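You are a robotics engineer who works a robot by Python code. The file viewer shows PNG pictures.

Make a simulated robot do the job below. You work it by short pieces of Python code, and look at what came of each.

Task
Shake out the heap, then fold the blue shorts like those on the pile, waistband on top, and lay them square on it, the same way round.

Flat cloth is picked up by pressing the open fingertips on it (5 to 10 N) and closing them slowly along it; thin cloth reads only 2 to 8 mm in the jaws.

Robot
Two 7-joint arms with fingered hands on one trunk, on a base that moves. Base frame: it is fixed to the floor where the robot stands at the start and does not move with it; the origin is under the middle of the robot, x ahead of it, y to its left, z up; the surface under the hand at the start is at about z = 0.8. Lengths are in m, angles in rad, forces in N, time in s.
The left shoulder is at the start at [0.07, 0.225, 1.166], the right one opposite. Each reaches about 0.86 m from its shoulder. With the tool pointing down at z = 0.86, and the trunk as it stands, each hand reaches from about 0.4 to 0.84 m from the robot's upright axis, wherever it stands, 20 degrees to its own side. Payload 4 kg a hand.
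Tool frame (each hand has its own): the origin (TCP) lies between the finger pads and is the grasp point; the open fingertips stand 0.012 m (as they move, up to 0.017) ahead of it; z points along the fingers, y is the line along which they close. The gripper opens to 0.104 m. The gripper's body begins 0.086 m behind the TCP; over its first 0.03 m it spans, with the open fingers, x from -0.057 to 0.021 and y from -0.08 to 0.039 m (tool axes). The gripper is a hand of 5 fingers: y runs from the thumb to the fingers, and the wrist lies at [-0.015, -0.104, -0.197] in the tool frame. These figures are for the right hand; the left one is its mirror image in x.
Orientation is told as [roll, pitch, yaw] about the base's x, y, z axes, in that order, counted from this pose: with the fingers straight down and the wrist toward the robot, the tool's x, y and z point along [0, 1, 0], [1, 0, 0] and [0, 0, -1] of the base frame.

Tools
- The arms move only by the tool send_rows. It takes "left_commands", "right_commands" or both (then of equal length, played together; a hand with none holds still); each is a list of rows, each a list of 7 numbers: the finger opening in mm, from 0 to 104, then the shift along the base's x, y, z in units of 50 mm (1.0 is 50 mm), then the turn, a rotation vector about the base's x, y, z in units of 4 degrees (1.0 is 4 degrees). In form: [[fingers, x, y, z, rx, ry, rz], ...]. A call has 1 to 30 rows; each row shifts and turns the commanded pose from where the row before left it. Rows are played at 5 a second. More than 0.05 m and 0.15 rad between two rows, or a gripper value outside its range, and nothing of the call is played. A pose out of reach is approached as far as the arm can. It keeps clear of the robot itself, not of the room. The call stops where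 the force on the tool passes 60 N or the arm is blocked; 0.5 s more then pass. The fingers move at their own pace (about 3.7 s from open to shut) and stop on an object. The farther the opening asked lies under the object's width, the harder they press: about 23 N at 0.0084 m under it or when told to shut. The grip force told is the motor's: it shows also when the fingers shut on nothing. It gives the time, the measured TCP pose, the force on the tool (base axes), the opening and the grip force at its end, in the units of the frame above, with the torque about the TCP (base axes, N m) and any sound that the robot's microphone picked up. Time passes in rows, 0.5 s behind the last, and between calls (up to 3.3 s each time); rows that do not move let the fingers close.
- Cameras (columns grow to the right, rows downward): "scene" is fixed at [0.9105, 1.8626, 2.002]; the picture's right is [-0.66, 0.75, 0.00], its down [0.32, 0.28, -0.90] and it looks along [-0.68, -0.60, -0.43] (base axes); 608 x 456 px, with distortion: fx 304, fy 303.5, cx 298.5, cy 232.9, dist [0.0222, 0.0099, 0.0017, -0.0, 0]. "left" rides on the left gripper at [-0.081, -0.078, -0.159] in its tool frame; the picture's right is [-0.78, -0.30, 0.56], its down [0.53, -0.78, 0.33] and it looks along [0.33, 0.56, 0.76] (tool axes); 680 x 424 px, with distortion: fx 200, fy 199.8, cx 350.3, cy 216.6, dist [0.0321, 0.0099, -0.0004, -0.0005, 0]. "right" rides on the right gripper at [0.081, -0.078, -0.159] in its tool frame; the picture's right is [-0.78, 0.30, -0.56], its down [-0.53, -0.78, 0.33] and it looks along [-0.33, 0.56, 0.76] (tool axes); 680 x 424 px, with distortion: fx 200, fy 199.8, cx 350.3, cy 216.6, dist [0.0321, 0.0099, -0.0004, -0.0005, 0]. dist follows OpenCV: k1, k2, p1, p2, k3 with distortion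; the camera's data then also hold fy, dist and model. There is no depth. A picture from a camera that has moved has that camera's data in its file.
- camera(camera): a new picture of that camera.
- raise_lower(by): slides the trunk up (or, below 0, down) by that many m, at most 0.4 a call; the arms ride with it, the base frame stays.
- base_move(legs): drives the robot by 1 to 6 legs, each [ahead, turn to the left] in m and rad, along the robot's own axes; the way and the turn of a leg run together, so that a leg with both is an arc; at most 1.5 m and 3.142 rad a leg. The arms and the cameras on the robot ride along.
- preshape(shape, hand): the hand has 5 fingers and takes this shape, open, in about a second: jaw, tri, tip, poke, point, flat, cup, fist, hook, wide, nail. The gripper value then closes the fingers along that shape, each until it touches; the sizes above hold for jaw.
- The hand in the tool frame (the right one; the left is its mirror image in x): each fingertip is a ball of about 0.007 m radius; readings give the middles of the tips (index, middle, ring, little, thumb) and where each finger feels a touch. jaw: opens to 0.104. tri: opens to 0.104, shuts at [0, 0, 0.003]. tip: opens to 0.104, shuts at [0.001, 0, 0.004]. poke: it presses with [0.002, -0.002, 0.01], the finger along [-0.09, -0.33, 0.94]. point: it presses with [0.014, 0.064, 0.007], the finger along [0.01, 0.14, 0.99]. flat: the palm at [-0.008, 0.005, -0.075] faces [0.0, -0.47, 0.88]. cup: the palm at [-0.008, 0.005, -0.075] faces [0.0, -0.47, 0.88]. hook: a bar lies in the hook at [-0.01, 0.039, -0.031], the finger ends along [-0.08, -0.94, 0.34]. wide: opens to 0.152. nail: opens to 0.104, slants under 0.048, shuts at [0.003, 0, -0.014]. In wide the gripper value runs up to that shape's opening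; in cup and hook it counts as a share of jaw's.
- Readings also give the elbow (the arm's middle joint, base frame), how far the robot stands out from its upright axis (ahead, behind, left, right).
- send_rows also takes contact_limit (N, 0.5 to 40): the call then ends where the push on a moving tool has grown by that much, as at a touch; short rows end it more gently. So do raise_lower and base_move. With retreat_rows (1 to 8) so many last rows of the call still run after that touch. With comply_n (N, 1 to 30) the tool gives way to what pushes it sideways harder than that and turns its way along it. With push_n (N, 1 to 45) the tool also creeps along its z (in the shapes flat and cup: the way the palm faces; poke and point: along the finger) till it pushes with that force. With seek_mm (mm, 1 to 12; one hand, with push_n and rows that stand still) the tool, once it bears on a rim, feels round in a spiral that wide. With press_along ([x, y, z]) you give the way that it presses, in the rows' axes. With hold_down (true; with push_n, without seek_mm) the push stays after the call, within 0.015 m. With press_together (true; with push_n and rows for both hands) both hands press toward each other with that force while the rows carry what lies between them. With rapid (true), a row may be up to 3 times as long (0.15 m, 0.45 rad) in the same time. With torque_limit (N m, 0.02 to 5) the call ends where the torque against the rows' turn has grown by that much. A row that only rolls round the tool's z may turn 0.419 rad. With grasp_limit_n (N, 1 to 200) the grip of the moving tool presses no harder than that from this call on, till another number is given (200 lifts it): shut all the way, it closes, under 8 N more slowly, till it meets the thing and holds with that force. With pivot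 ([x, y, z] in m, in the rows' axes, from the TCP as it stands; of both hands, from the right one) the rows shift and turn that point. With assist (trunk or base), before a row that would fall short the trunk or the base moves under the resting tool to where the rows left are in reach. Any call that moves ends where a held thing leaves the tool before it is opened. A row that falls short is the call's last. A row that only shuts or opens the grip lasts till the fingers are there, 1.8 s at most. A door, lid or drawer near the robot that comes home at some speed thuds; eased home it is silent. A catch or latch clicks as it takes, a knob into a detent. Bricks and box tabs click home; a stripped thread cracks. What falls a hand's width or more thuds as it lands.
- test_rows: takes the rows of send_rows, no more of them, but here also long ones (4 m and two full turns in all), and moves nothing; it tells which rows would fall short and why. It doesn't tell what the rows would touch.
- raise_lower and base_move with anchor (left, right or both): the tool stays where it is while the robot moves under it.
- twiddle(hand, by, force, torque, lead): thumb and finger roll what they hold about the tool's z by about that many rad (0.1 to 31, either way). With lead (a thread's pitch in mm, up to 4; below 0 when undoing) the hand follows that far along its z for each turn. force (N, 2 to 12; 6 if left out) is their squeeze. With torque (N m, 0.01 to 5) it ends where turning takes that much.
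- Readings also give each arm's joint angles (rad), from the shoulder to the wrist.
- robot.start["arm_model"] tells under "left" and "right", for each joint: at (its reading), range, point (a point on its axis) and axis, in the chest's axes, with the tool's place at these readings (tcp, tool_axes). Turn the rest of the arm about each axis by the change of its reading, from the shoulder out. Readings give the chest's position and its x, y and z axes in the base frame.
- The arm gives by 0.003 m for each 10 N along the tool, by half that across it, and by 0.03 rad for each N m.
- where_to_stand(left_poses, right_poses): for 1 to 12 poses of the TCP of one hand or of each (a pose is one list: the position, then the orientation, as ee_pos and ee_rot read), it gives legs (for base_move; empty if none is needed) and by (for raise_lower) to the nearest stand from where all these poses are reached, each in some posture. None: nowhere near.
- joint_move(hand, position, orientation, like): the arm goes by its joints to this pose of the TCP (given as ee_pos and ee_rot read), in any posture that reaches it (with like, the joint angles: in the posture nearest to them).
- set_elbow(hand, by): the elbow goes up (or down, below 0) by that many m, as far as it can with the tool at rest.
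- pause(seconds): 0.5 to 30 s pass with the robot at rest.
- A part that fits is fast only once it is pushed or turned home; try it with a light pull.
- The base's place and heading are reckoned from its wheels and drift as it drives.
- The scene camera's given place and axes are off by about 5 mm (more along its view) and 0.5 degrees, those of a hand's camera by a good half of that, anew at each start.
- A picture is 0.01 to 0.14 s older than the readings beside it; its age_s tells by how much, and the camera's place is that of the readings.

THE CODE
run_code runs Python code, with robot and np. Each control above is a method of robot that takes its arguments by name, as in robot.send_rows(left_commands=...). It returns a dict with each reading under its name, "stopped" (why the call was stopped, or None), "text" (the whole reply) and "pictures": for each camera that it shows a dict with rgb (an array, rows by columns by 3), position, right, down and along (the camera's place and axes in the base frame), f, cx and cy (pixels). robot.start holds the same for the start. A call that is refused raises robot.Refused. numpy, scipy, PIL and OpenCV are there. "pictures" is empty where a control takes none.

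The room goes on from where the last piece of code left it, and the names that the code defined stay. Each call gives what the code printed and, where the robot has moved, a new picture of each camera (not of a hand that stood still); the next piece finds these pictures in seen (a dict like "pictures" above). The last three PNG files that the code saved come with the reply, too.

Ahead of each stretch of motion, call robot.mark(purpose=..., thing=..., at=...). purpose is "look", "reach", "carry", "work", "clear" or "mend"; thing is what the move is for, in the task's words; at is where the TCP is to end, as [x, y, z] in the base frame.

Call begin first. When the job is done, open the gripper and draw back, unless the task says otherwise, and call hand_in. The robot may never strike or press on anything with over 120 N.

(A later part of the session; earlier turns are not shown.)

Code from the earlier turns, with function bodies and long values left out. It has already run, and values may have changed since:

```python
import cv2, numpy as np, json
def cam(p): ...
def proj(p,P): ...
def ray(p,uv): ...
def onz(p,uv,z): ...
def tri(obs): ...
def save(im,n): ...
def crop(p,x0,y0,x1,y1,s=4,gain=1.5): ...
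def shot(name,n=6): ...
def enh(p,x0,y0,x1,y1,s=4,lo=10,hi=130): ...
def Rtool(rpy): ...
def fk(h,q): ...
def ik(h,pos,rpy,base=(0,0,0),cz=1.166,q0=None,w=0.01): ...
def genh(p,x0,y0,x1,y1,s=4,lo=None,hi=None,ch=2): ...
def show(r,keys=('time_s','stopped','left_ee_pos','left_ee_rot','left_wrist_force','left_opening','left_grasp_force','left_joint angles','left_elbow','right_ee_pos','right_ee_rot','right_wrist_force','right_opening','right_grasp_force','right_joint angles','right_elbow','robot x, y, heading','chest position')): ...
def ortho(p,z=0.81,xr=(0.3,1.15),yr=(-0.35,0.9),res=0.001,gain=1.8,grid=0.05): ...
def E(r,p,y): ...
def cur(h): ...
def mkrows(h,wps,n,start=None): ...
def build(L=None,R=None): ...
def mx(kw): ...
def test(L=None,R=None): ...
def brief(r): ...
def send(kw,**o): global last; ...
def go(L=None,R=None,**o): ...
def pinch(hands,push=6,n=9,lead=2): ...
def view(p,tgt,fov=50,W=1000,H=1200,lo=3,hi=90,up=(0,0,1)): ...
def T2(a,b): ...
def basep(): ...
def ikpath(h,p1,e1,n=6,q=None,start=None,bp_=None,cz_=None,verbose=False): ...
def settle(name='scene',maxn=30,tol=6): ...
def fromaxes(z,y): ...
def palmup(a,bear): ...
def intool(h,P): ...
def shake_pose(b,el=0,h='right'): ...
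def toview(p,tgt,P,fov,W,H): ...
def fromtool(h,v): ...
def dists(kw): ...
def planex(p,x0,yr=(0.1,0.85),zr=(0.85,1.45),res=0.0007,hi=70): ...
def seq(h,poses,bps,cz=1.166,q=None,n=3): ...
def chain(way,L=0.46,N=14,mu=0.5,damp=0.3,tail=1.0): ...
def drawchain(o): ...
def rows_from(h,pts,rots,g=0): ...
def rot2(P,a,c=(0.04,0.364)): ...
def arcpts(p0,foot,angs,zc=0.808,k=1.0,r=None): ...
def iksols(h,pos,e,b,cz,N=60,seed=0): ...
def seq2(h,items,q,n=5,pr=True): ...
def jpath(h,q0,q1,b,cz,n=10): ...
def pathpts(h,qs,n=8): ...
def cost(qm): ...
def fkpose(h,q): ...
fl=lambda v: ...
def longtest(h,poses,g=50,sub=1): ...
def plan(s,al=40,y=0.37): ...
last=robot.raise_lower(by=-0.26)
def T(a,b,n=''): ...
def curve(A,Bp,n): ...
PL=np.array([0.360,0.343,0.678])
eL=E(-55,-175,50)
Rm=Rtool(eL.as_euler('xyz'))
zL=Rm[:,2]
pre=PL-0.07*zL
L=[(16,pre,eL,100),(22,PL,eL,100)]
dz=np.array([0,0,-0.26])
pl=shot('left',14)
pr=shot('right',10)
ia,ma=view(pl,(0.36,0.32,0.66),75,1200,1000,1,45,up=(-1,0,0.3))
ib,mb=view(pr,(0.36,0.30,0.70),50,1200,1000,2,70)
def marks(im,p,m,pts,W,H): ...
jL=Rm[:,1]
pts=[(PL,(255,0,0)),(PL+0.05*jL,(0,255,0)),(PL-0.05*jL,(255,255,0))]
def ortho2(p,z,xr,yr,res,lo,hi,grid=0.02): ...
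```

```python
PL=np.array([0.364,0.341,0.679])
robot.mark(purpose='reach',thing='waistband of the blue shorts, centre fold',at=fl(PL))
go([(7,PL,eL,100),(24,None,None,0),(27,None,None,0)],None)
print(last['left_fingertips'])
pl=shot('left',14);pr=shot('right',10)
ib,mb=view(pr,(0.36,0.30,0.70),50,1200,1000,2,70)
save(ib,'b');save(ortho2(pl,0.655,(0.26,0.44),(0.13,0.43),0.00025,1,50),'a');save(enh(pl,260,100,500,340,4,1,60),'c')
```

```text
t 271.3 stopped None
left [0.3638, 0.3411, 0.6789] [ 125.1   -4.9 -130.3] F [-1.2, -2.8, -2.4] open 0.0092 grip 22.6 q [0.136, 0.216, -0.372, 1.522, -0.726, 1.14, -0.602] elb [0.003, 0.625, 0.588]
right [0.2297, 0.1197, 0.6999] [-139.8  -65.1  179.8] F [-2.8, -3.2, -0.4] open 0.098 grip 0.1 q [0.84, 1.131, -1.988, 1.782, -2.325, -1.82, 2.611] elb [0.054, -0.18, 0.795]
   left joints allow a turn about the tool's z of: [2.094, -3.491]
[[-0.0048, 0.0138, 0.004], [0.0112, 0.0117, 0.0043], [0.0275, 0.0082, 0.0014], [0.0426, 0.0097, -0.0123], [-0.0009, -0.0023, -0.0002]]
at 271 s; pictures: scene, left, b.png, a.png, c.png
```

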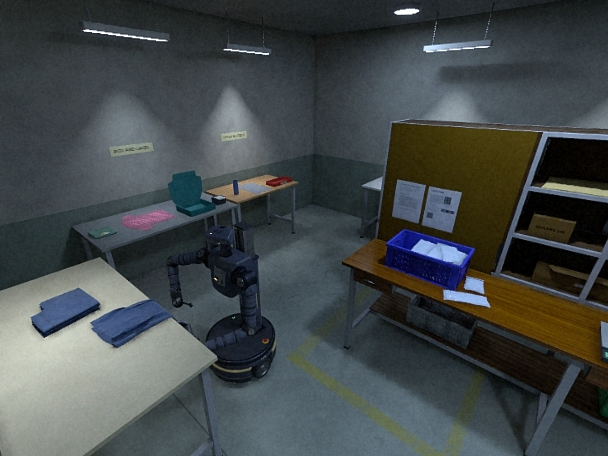

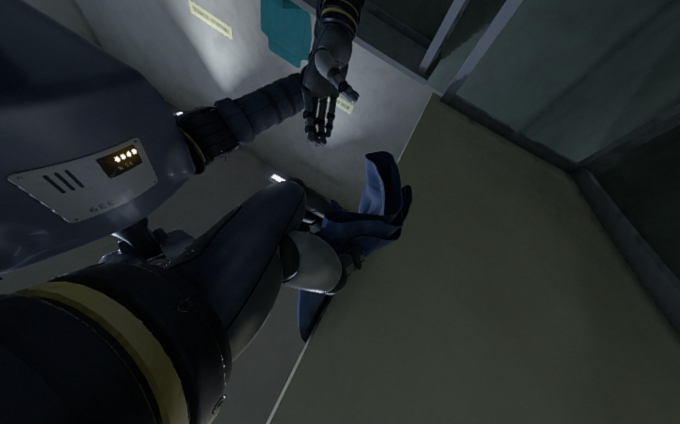

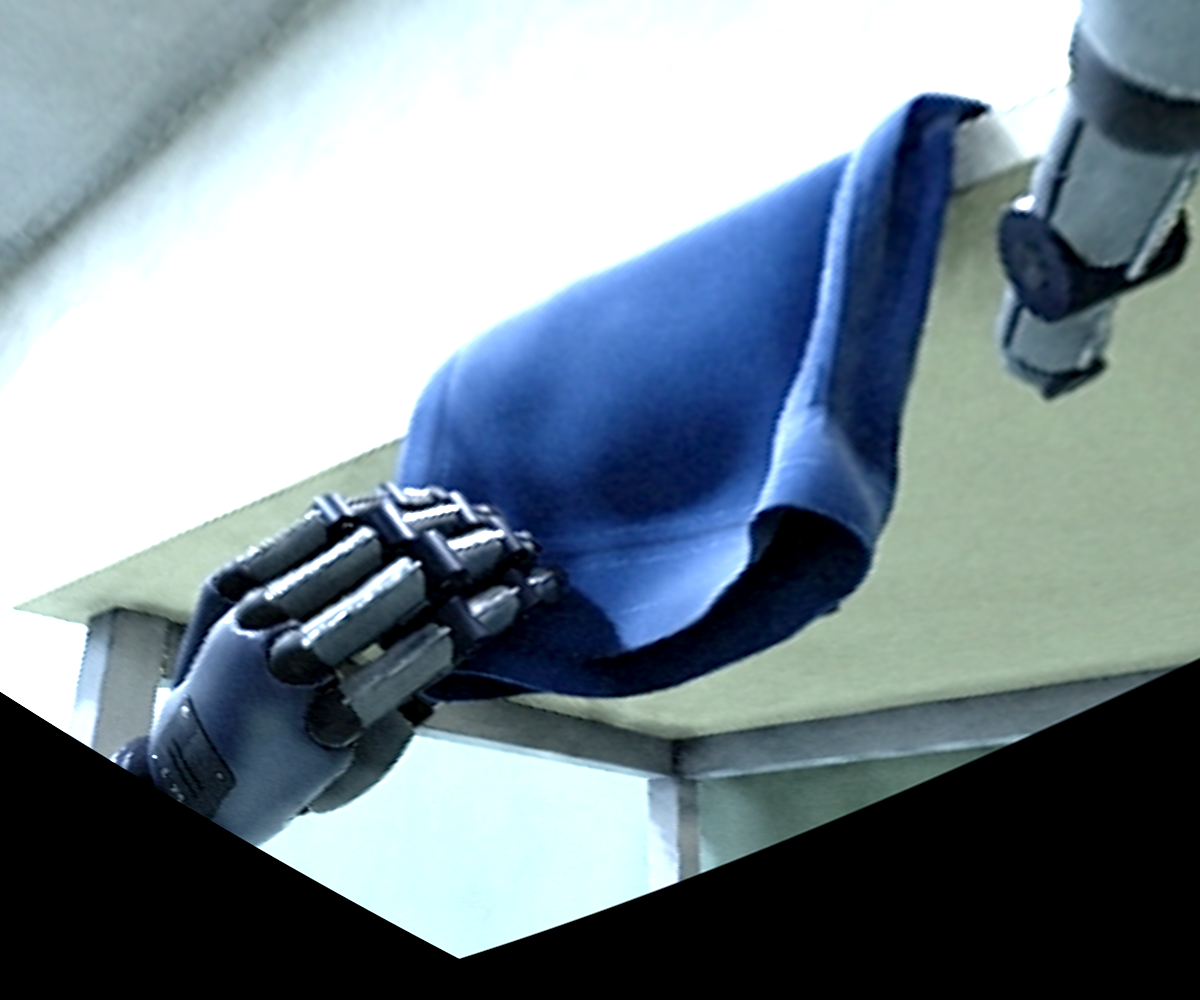

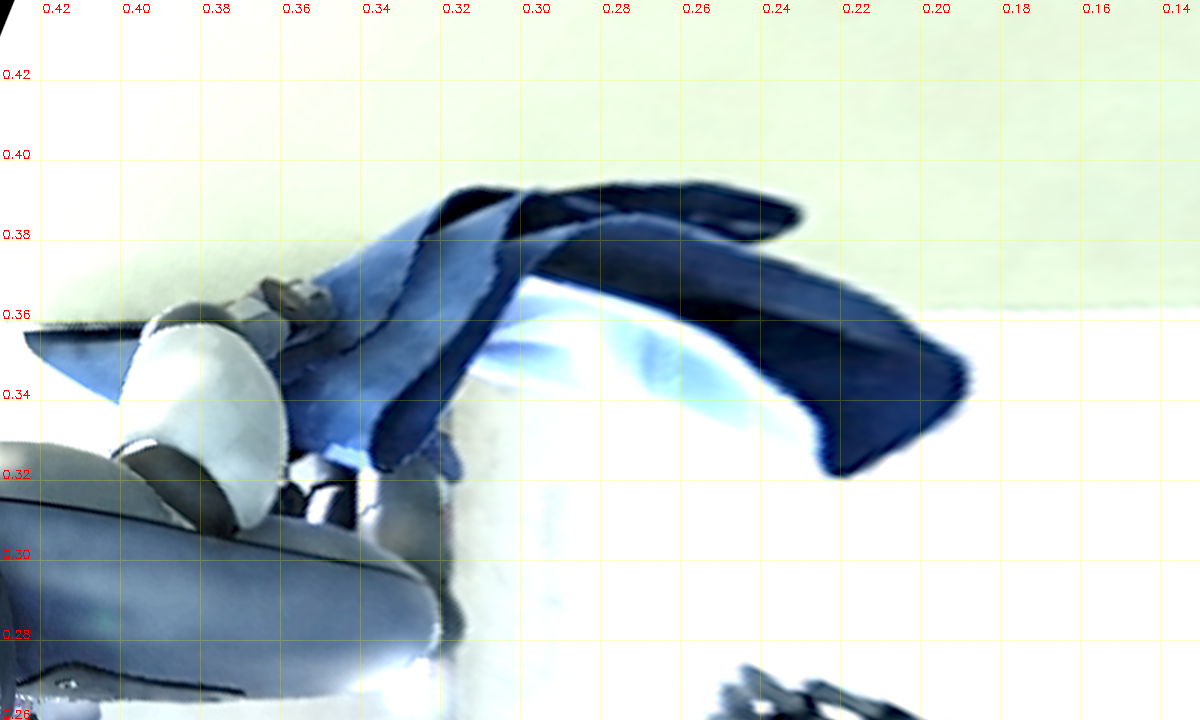

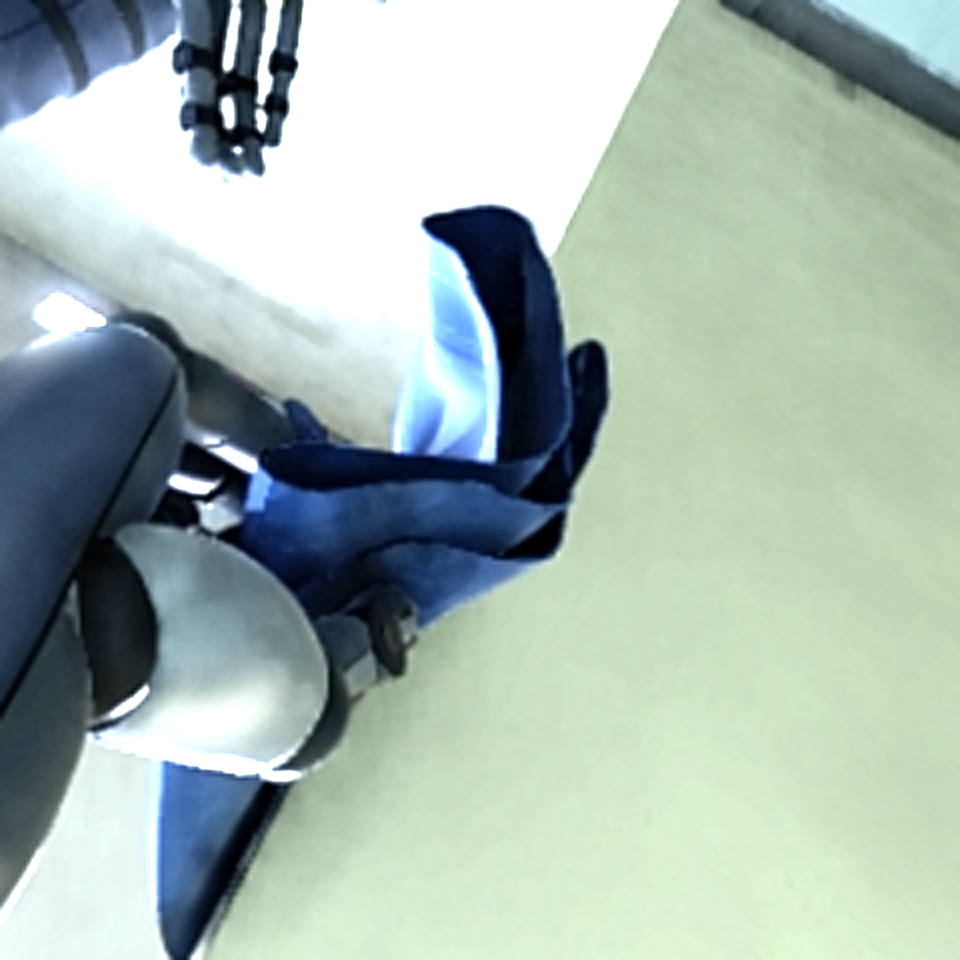

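```python
eR=E(55,-160,0);zR=Rtool(eR.as_euler('xyz'))[:,2]
preR=np.array([0.345,0.25,0.683])-0.115*zR+[0,0,-0.01]
L=[(14,(0.338,0.364,0.692),E(-55,-162,0),0)]
R=[(14,preR,eR,100)]
print(preR);test(L,R)
longtest('right',[(preR,eR),((0.345,0.25,0.683),eR),((0.27,0.25,0.80),E(55,-95,0)),(np.array((0.55,0.25,1.27))+dz,E(55,-35,0)),(np.array((0.35,0.25,1.05))+dz,E(55,-15,0)),(np.array((0.58,0.25,0.86))+dz,E(55,25,0))],sub=4)
```

```text
[0.3224 0.1558 0.611 ]
{'left_commands': (np.float64(0.003), np.float64(0.064)), 'right_commands': (np.float64(0.012), np.float64(0.059))}
right hand would fall short: row 10, 11, 12, 13, 14 (row 10: joint 5, 6 at its end (1 is at the shoulder); short by 0.009 m and 0.052 rad; the last pose is in reach with the trunk moved by -0.1 m; with assist the robot looks for a place from which the rows are in reach)
left fingertips at the last pose, as now bent (base frame): [[0.324, 0.358, 0.695], [0.33, 0.367, 0.707], [0.336, 0.379, 0.717], [0.337, 0.399, 0.722], [0.339, 0.364, 0.691]]
right fingertips at the last pose, as now bent (base frame): [[0.269, 0.162, 0.628], [0.273, 0.152, 0.642], [0.276, 0.139, 0.652], [0.278, 0.116, 0.653], [0.377, 0.157, 0.592]]
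right right hand would fall short: row 3, 4, 5, 6, 24 (row 3: joint 5, 6 at its end (1 is at the shoulder); short by 0.01 m and 0.052 rad; another posture of the arm reaches the last pose; with assist the robot looks for a place from which the rows are in reach)
at 271 s; pictures: scene
```

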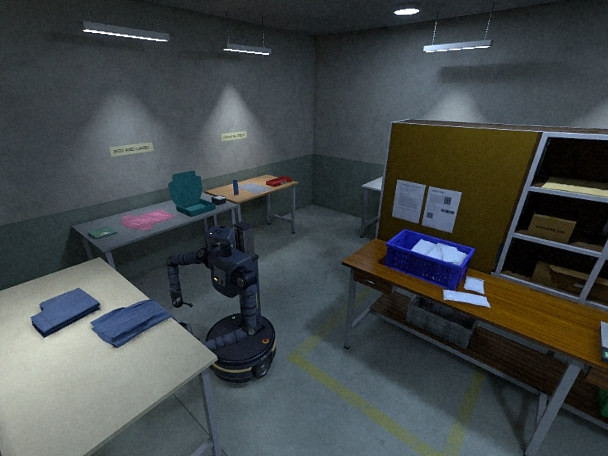

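```python
for up in (0.0,0.1):
  for al,th,yw in ((55,-160,0),(55,-150,0),(55,-160,-12),(45,-155,-5)):
    e=E(al,th,yw);u=np.array([0,0,up])
    print(up,al,th,yw,end=' ');longtest('right',[(np.array([0.345,0.14,0.675])+u,e),(np.array([0.345,0.25,0.688])+u,e),(np.array((0.27,0.25,0.80))+u,E(al,-95,0)),(np.array((0.55,0.25,1.27))+dz,E(al,-35,0)),(np.array((0.37,0.25,1.05))+dz,E(al,-15,0)),(np.array((0.56,0.25,0.86))+dz,E(al,15,0))],sub=4)
```

```text
0.0 55 -160 0 right right hand would fall short: row 4, 5, 6 (row 4: joint 5, 6 at its end (1 is at the shoulder); short by 0.027 m and 0.192 rad; another posture of the arm reaches the last pose; with assist the robot looks for a place from which the rows are in reach)
0.0 55 -150 0 right right hand would fall short: row 4 (row 4: joint 5, 6 at its end (1 is at the shoulder); short by 0.009 m and 0.052 rad; another posture of the arm reaches the last pose; with assist the robot looks for a place from which the rows are in reach)
0.0 55 -160 -12 right every row is in reach
0.0 45 -155 -5 right right hand would fall short: row 4 (row 4: joint 5, 6 at its end (1 is at the shoulder); short by 0.012 m and 0.07 rad; another posture of the arm reaches the last pose; with assist the robot looks for a place from which the rows are in reach)
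0.1 55 -160 0 right every row is in reach
0.1 55 -150 0 right every row is in reach
0.1 55 -160 -12 right every row is in reach
0.1 45 -155 -5 right every row is in reach
at 271 s; pictures: scene
```

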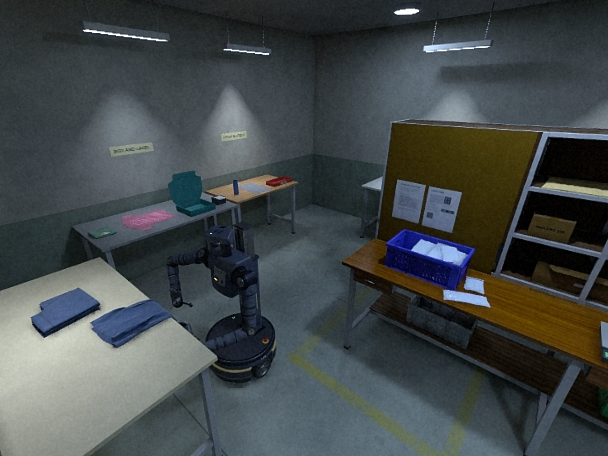

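```python
L=[(14,(0.338,0.364,0.692),E(-55,-162,0),0)]
R=[(14,(0.325,0.13,0.67),E(55,-155,-12),100)]
kw=build(L,R);t=robot.test_rows(**kw)['text'];print(t)
if t.startswith('every'):
    robot.mark(purpose='reach',thing='waistband of the blue shorts, outer corners',at=[0.345,0.25,0.688])
    send(kw)
pl=shot('left',14);pr=shot('right',14);print(pl['position'],pr['position'])
save(np.vstack([ortho2(pl,0.662,(0.26,0.44),(0.13,0.43),0.00025,1,50),ortho2(pr,0.662,(0.26,0.44),(0.13,0.43),0.00025,1,50)]),'a')
ia,ma=view(pl,(0.35,0.27,0.67),60,1200,1000,1,45,up=(-1,0,0.3));ib,mb=view(pr,(0.35,0.27,0.67),60,1200,1000,1,45,up=(-1,0,0.3))
save(ia,'b');save(ib,'c')
```

```text
every row is in reach
left fingertips at the last pose, as now bent (base frame): [[0.324, 0.358, 0.695], [0.33, 0.367, 0.707], [0.336, 0.379, 0.717], [0.337, 0.399, 0.722], [0.339, 0.364, 0.691]]
right fingertips at the last pose, as now bent (base frame): [[0.276, 0.147, 0.691], [0.279, 0.136, 0.705], [0.28, 0.123, 0.715], [0.278, 0.099, 0.716], [0.378, 0.121, 0.646]]
t 274.7 stopped None
left [0.3372, 0.3643, 0.6927] [125.  -18.3 179.8] F [1.1, -3.6, -2.9] open 0.0063 grip 23.2 q [0.527, 0.236, -0.579, 1.023, -0.45, 1.866, -0.087] elb [0.117, 0.627, 0.635]
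right [0.3261, 0.1299, 0.6701] [-125.   -24.9  168. ] F [-5.4, -5.3, 0.6] open 0.098 grip 0.1 q [0.941, 0.799, -1.799, 1.086, -2.648, -2.007, 2.471] elb [0.136, -0.112, 0.759]
   left joints allow a turn about the tool's z of: [3.316, -4.014]
   right joints allow a turn about the tool's z of: [0.349, -5.76]
[0.3622 0.448  0.5182] [0.3117 0.0471 0.4935]
at 275 s; pictures: scene, right, left, a.png, b.png, c.png
```

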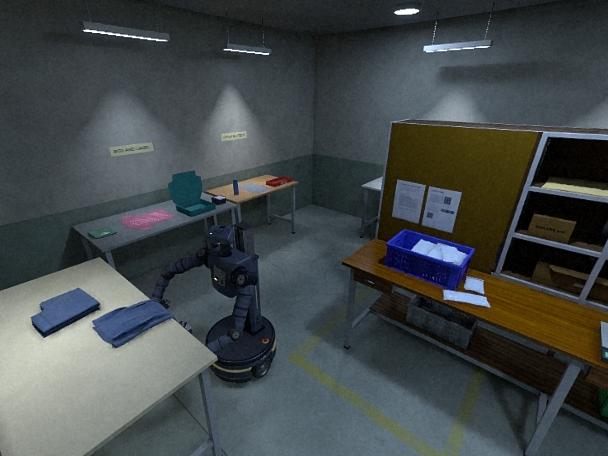

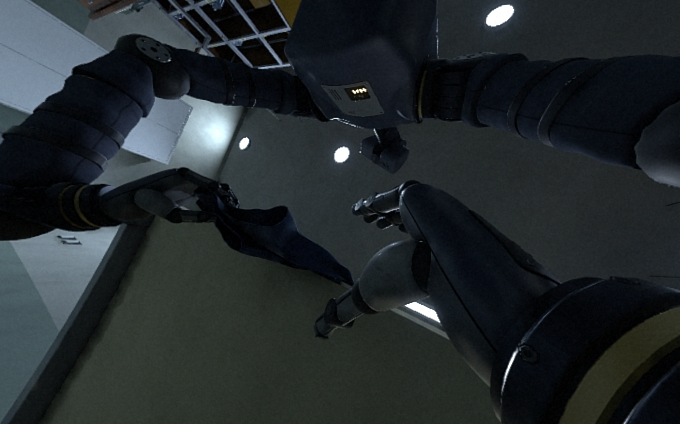

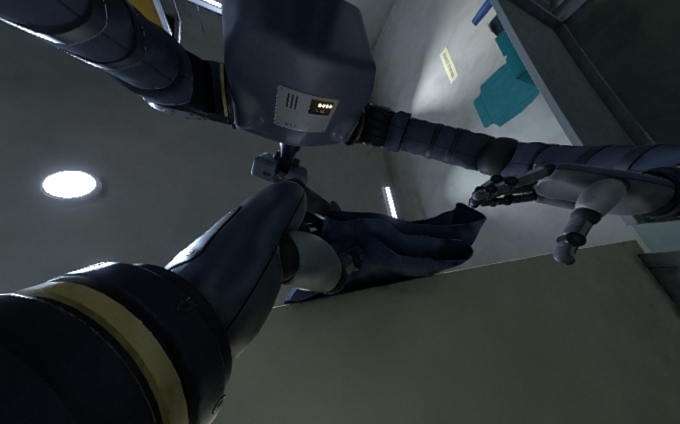

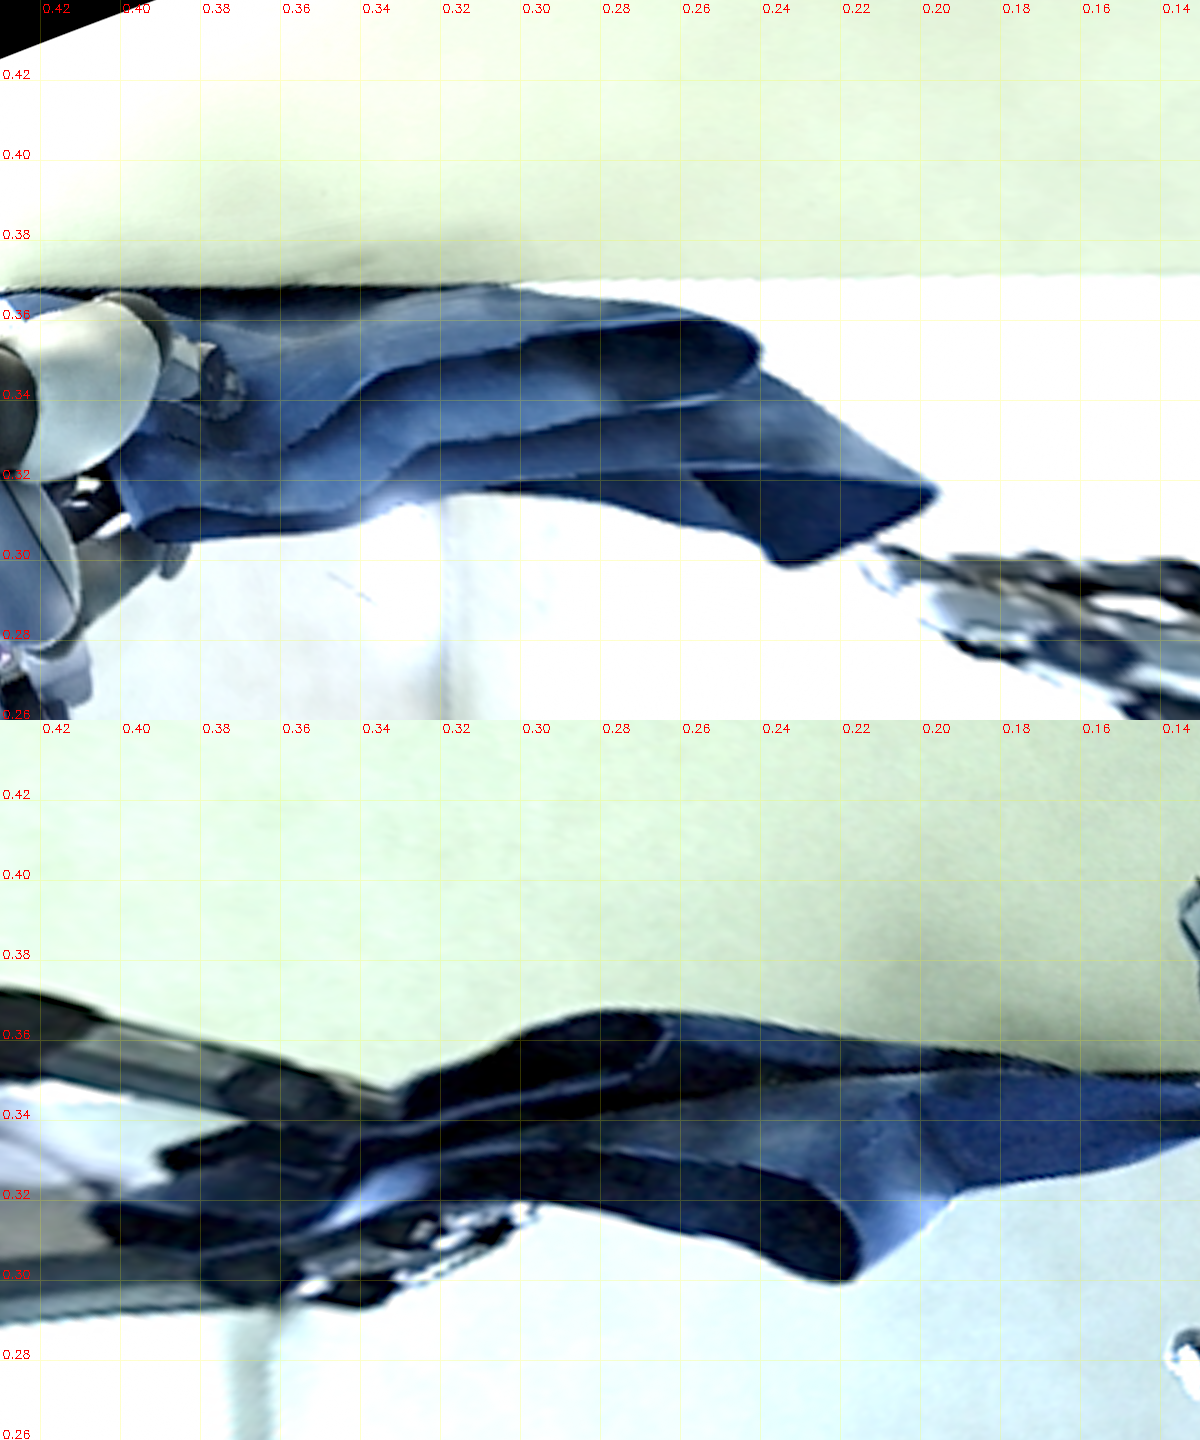

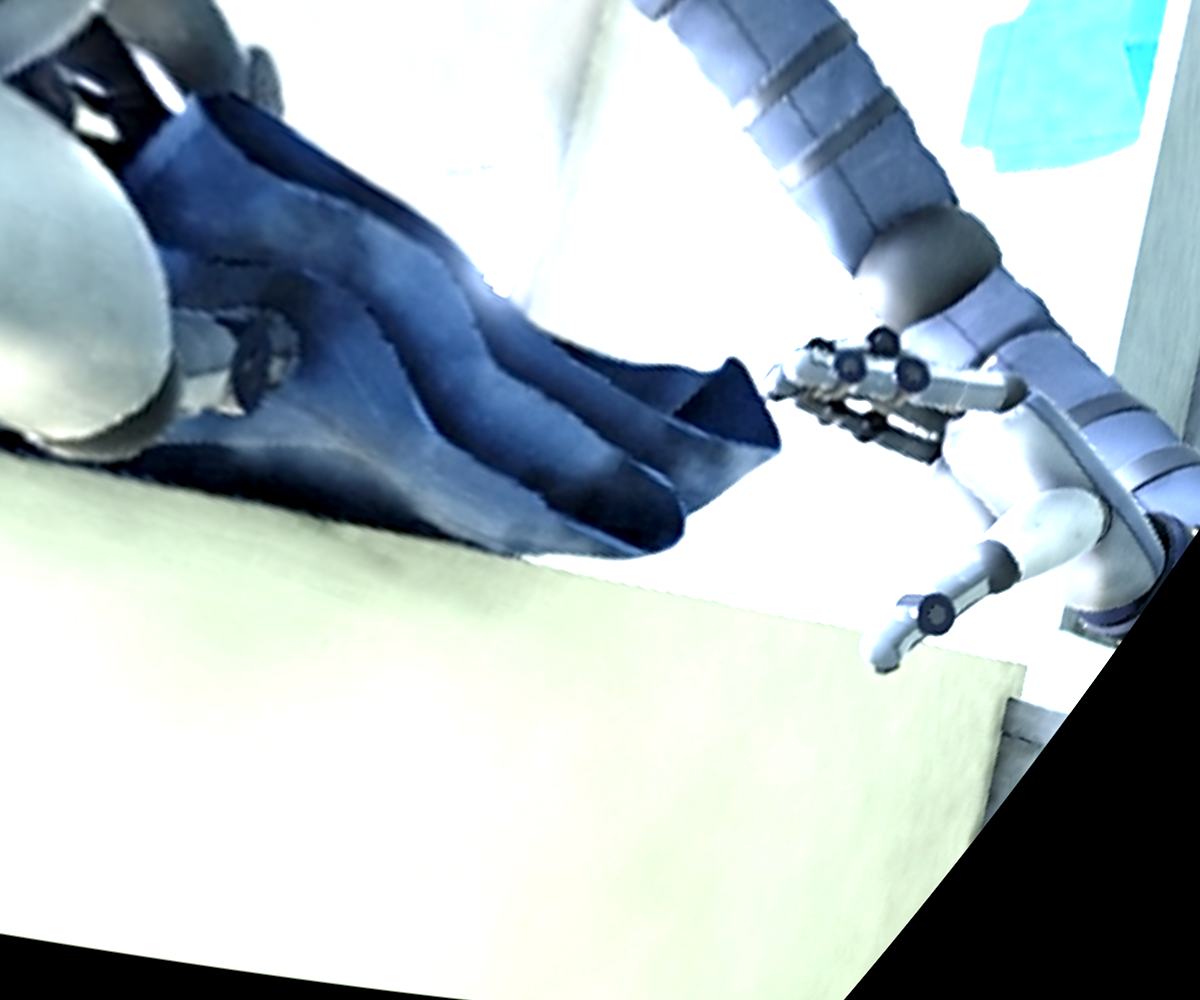

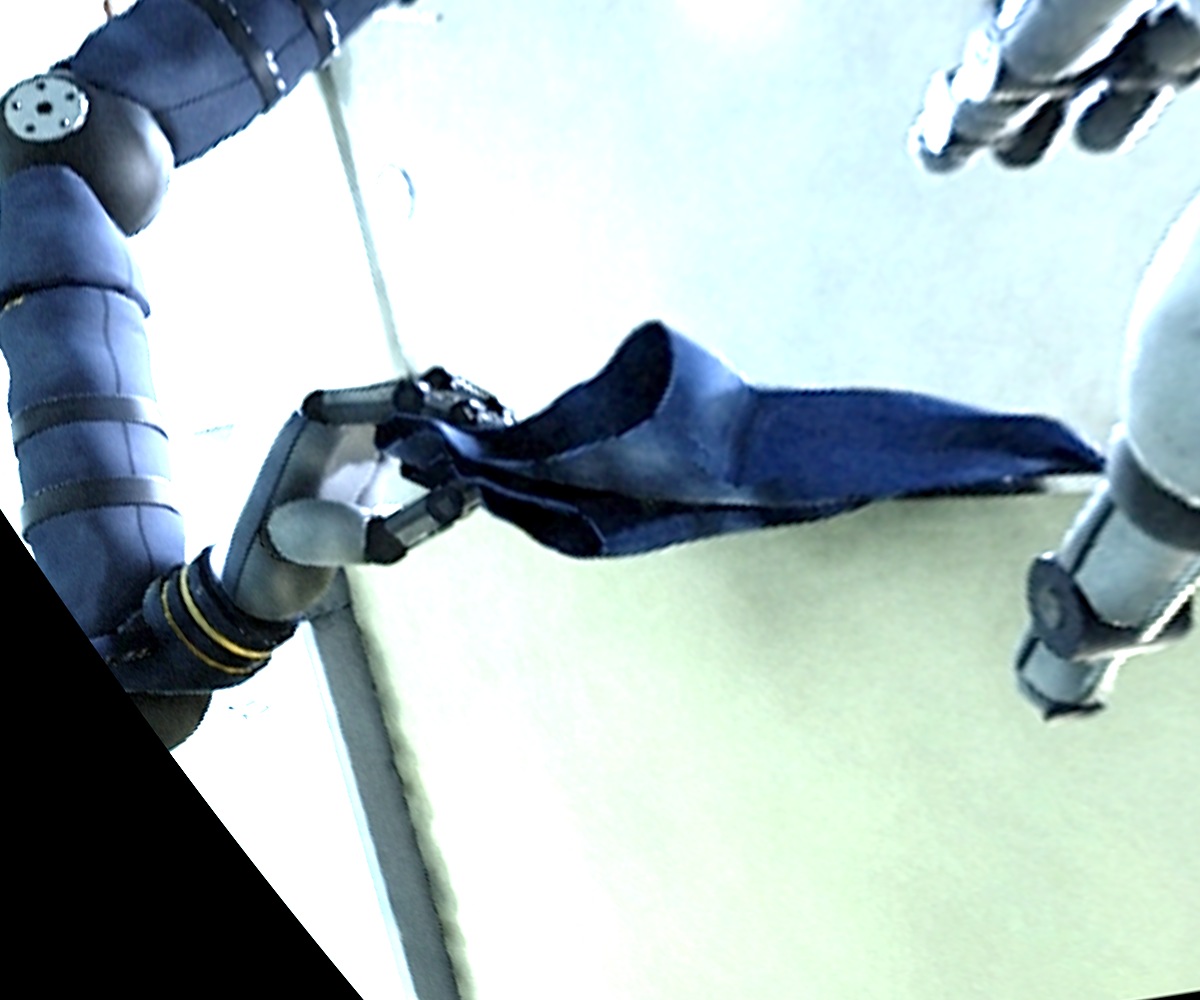

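```python
import time
T((735,357),(657,321),'top corner front');T((780,447),(662,412),'top corner back');T((686,522),(590,520),'bottom corner');T((655,552),(600,556),'bottom corner back')
T((200,96),(378,432),'inner apex?')
# x-plane maps
ia3,ma3=view(pr,(0.35,0.23,0.70),36,1200,1000,1,40,up=(-1,0,0.3));save(ia3,'a')
ia4,ma4=view(pl,(0.35,0.25,0.69),32,1200,1000,1,45,up=(-1,0,0.3));save(ia4,'b')
```

```text
top corner front [0.2973 0.2248 0.668 ] err 0.0020
top corner back [0.3217 0.2135 0.6519] err 0.0018
bottom corner [0.3513 0.2541 0.6518] err 0.0008
bottom corner back [0.3626 0.2586 0.656 ] err 0.0023
inner apex? [0.3104 0.3966 0.659 ] err 0.0016
at 275 s; pictures: a.png, b.png
```

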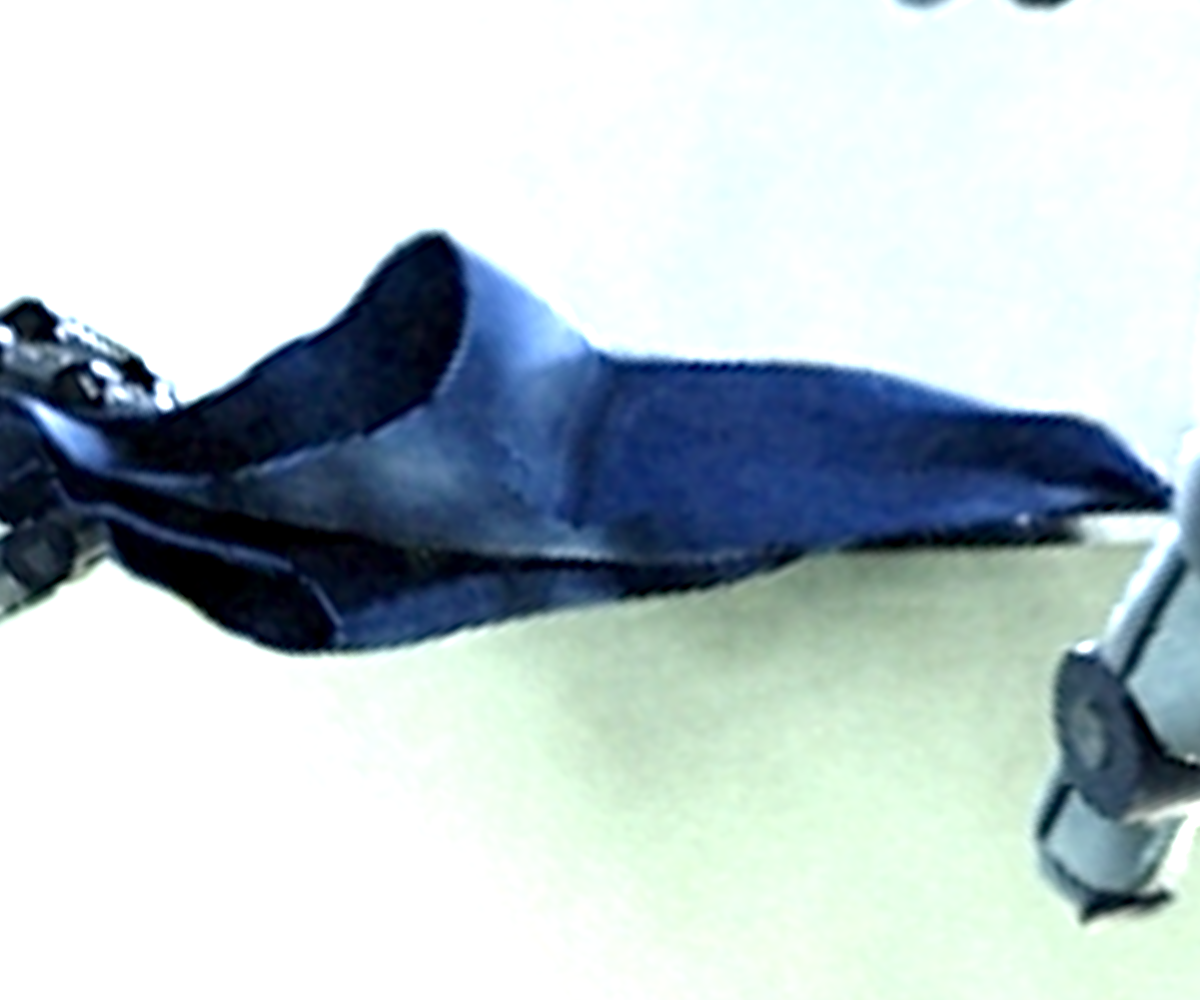

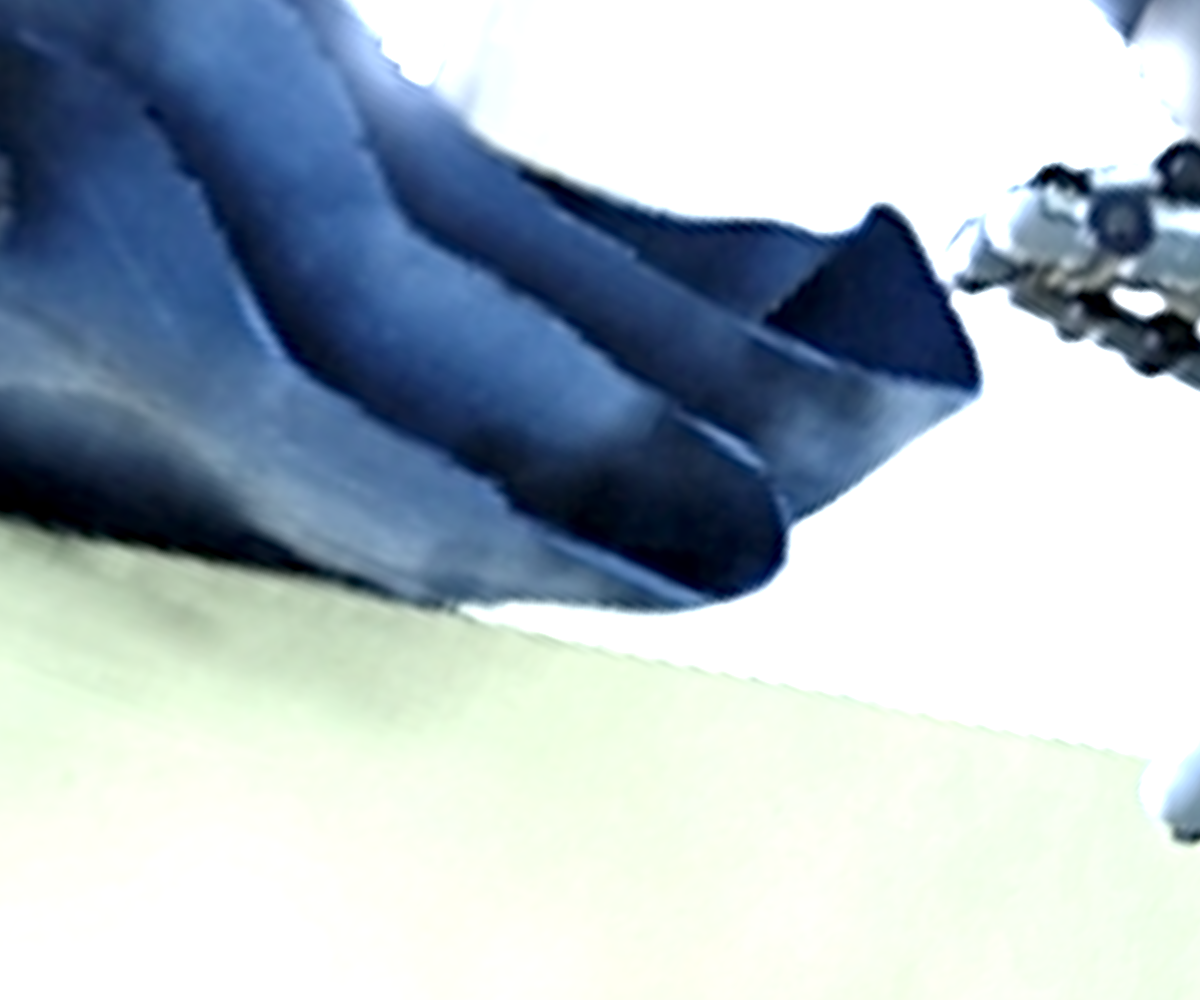

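```python
for up in (0.08,0.12,0.16):
  for al,th,yw in ((50,-170,0),(50,-162,0)):
    e=E(al,th,yw);u=np.array([0,0,up])
    print(up,al,th,yw,end=' ');longtest('right',[(cur('right')[0]+u,cur('right')[1]),(np.array([0.38,0.18,0.63])+u,e),(np.array([0.382,0.228,0.655])+u,e),(np.array([0.352,0.274,0.672])+u,e),(np.array([0.35,0.22,0.69])+u,e),(np.array([0.33,0.19,0.65])+u,e),(np.array((0.27,0.25,0.80))+u,E(al,-95,0))],sub=3)
  print(end='   ');longtest('left',[(cur('left')[0]+u,cur('left')[1]),(np.array([0.36,0.34,0.68])+u,E(-55,-165,0)),(np.array([0.34,0.39,0.70])+u,E(-55,-160,0)),(np.array((0.27,0.37,0.80))+u,E(-55,-95,0))],sub=3)
```

```text
0.08 50 -170 0 right right hand would fall short: row 5, 6, 7, 8, 9, 18 (row 5: joint 5, 6 at its end (1 is at the shoulder); short by 0.006 m and 0.035 rad; another posture of the arm reaches the last pose; with assist the robot looks for a place from which the rows are in reach)
0.08 50 -162 0 right right hand would fall short: row 6, 7, 8 (row 6: joint 5, 6 at its end (1 is at the shoulder); short by 0.023 m and 0.07 rad; another posture of the arm reaches the last pose; with assist the robot looks for a place from which the rows are in reach)
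   left every row is in reach
0.12 50 -170 0 right right hand would fall short: row 6, 7 (row 6: joint 5, 6 at its end (1 is at the shoulder); short by 0.018 m and 0.07 rad; another posture of the arm reaches the last pose; with assist the robot looks for a place from which the rows are in reach)
0.12 50 -162 0 right every row is in reach
   left every row is in reach
0.16 50 -170 0 right right hand would fall short: row 21 (row 21: joint 4 at its end (1 is at the shoulder); short by 0.003 m and 0.017 rad; the last pose is in reach with the trunk moved by 0.05 m; with assist the robot looks for a place from which the rows are in reach)
0.16 50 -162 0 right right hand would fall short: row 21 (row 21: joint 4 at its end (1 is at the shoulder); short by 0.004 m and 0.017 rad; the last pose is in reach with the trunk moved by 0.05 m; with assist the robot looks for a place from which the rows are in reach)
   left every row is in reach
at 275 s; pictures: scene
```

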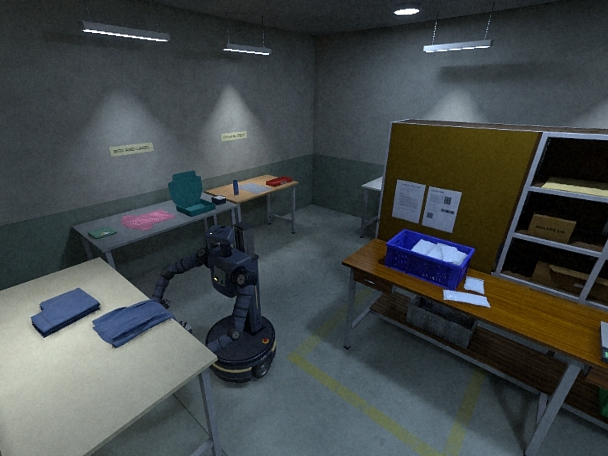

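```python
robot.mark(purpose='mend',thing='uneven waistband corners of the blue shorts',at=[0.352,0.274,0.672])
last=robot.raise_lower(by=-0.14,anchor='both');brief(last)
eR=E(50,-165,0)
R=[(7,(0.378,0.17,0.635),eR,62),(12,(0.384,0.222,0.648),eR,46)]
kw=build(None,R);t=robot.test_rows(**kw)['text'];print(t)
if t.startswith('every') and last['stopped'] is None:
    send(kw)
def look(tgt=(0.35,0.26,0.67),fov=50,hi=45):
    global pl,pr,ia,ma,ib,mb
    pl=shot('left',12);pr=shot('right',12)
    ia,ma=view(pl,tgt,fov,1200,1000,1,hi,up=(-1,0,0.3));ib,mb=view(pr,tgt,fov,1200,1000,1,hi,up=(-1,0,0.3))
    save(ia,'a');save(ib,'b')
look()
def tips(h): return np.round(fromtool(h,np.array(last[h+'_fingertips'])),3)
print(tips('right'))
```

```text
t 277.5 stopped None
left [0.3379, 0.3639, 0.6934] [125.  -18.2 180. ] F [0.5, -2.5, -2.1] open 0.0063 grip 23.0 q [0.569, 0.319, -0.511, 1.438, -0.354, 1.532, 0.168] elb [0.125, 0.656, 0.51]
right [0.3255, 0.1299, 0.6707] [-125.   -25.   167.9] F [-3.0, -4.8, -0.1] open 0.098 grip 0.0 q [1.175, 1.066, -1.754, 1.536, -2.585, -1.745, 2.613] elb [0.104, -0.168, 0.696]
every row is in reach
right fingertips at the last pose, as now bent (base frame): [[0.329, 0.228, 0.66], [0.332, 0.217, 0.673], [0.334, 0.204, 0.683], [0.336, 0.18, 0.682], [0.44, 0.224, 0.634]]
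t 280.4 stopped None
left [0.3379, 0.3637, 0.6925] [125.  -18.2 179.9] F [0.2, -2.7, -2.1] open 0.0063 grip 22.5 q [0.569, 0.319, -0.511, 1.44, -0.354, 1.529, 0.169] elb [0.126, 0.656, 0.508]
right [0.3837, 0.222, 0.6471] [-130.   -14.7 -179.8] F [-2.8, -7.4, 0.8] open 0.0465 grip 0.2 q [1.108, 0.585, -1.569, 1.03, -2.723, -1.944, 2.679] elb [0.198, -0.054, 0.638]
   right joints allow a turn about the tool's z of: [0.349, -5.76]
Traceback (most recent call last):
  File "code122", line 16, in <module>
    print(tips('right'))
          ~~~~^^^^^^^^^
  File "code122", line 15, in tips
    def tips(h): return np.round(fromtool(h,np.array(last[h+'_fingertips'])),3)
                                 ~~~~~~~~^^^^^^^^^^^^^^^^^^^^^^^^^^^^^^^^^^^
  File "code50", line 2, in fromtool
    def fromtool(h,v): return np.array(last[h+'_ee_pos'])+Rtool(last[h+'_ee_rot'])@np.array(v)
                                                          ~~~~~~~~~~~~~~~~~~~~~~~~^~~~~~~~~~~~
ValueError: matmul: Input operand 1 has a mismatch in its core dimension 0, with gufunc signature (n?,k),(k,m?)->(n?,m?) (size 5 is different from 3)
at 280 s; pictures: scene, right, a.png, b.png
```

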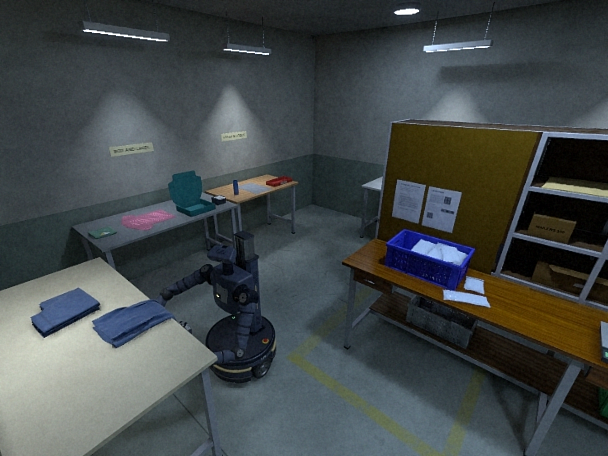

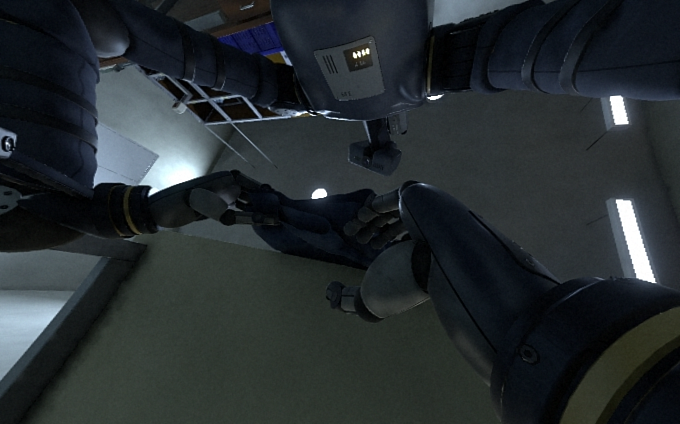

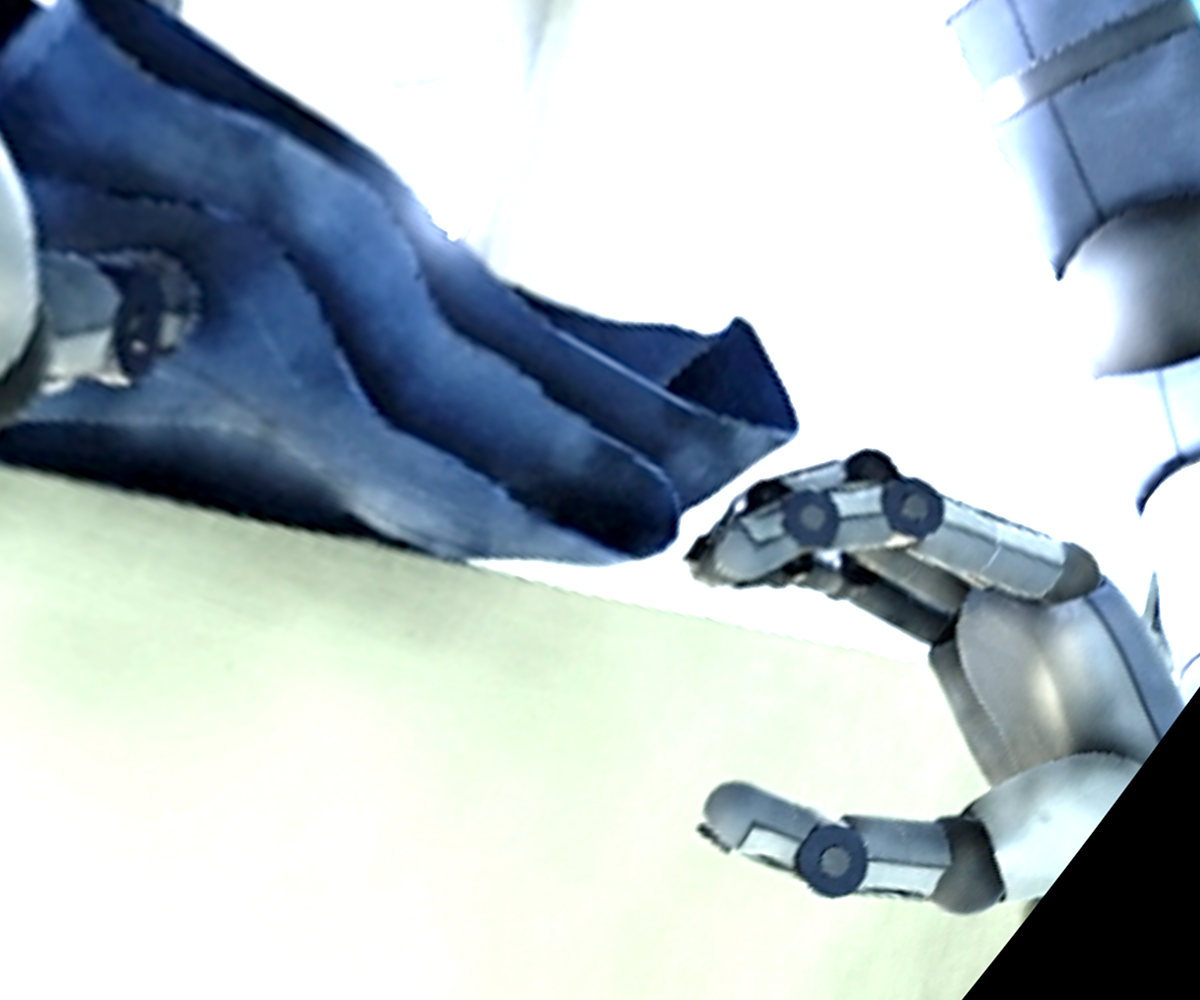

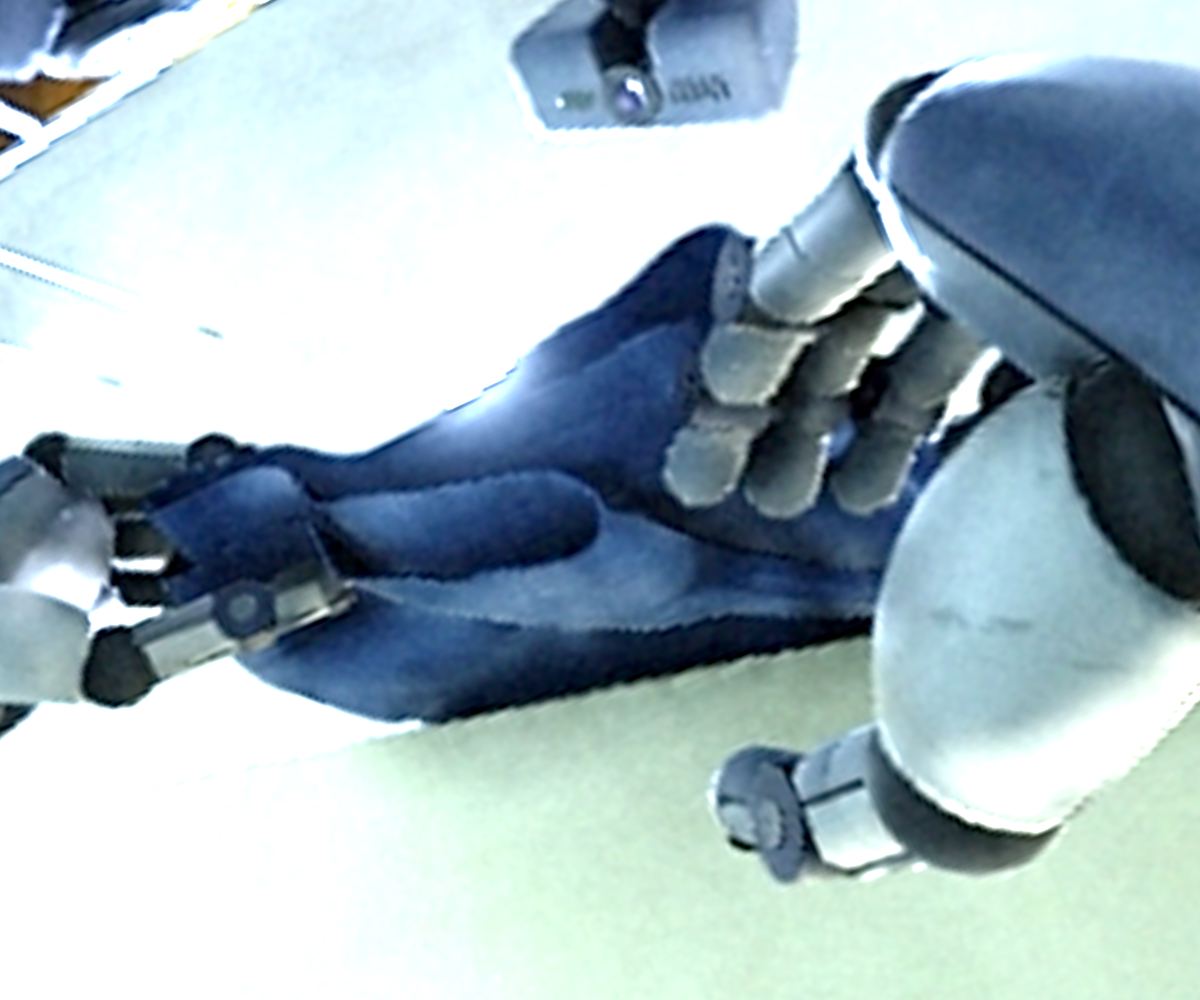

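```python
def tips(h): return np.round([fromtool(h,v) for v in last[h+'_fingertips']],3)
R=[(2,(0.378,0.230,0.656),None,None),(6,(0.349,0.236,0.660),None,None),(11,(0.349,0.275,0.672),None,None)]
go(None,R);look();print(tips('right'))
```

```text
t 282.9 stopped None
left [0.338, 0.3639, 0.6923] [125.  -18.2 179.9] F [0.3, -1.9, -2.4] open 0.0063 grip 22.8 q [0.569, 0.319, -0.511, 1.438, -0.354, 1.531, 0.168] elb [0.125, 0.656, 0.509]
right [0.3489, 0.2749, 0.6726] [-130.   -14.7 -179.7] F [-3.1, -8.1, 0.8] open 0.0465 grip 0.0 q [1.164, 0.625, -1.644, 1.306, -2.697, -1.738, 2.557] elb [0.198, -0.065, 0.654]
   right joints allow a turn about the tool's z of: [0.698, -5.76]
[[0.319 0.282 0.678]
 [0.323 0.27  0.691]
 [0.324 0.257 0.701]
 [0.322 0.238 0.705]
 [0.379 0.277 0.667]]
at 283 s; pictures: scene, right, a.png, b.png
```

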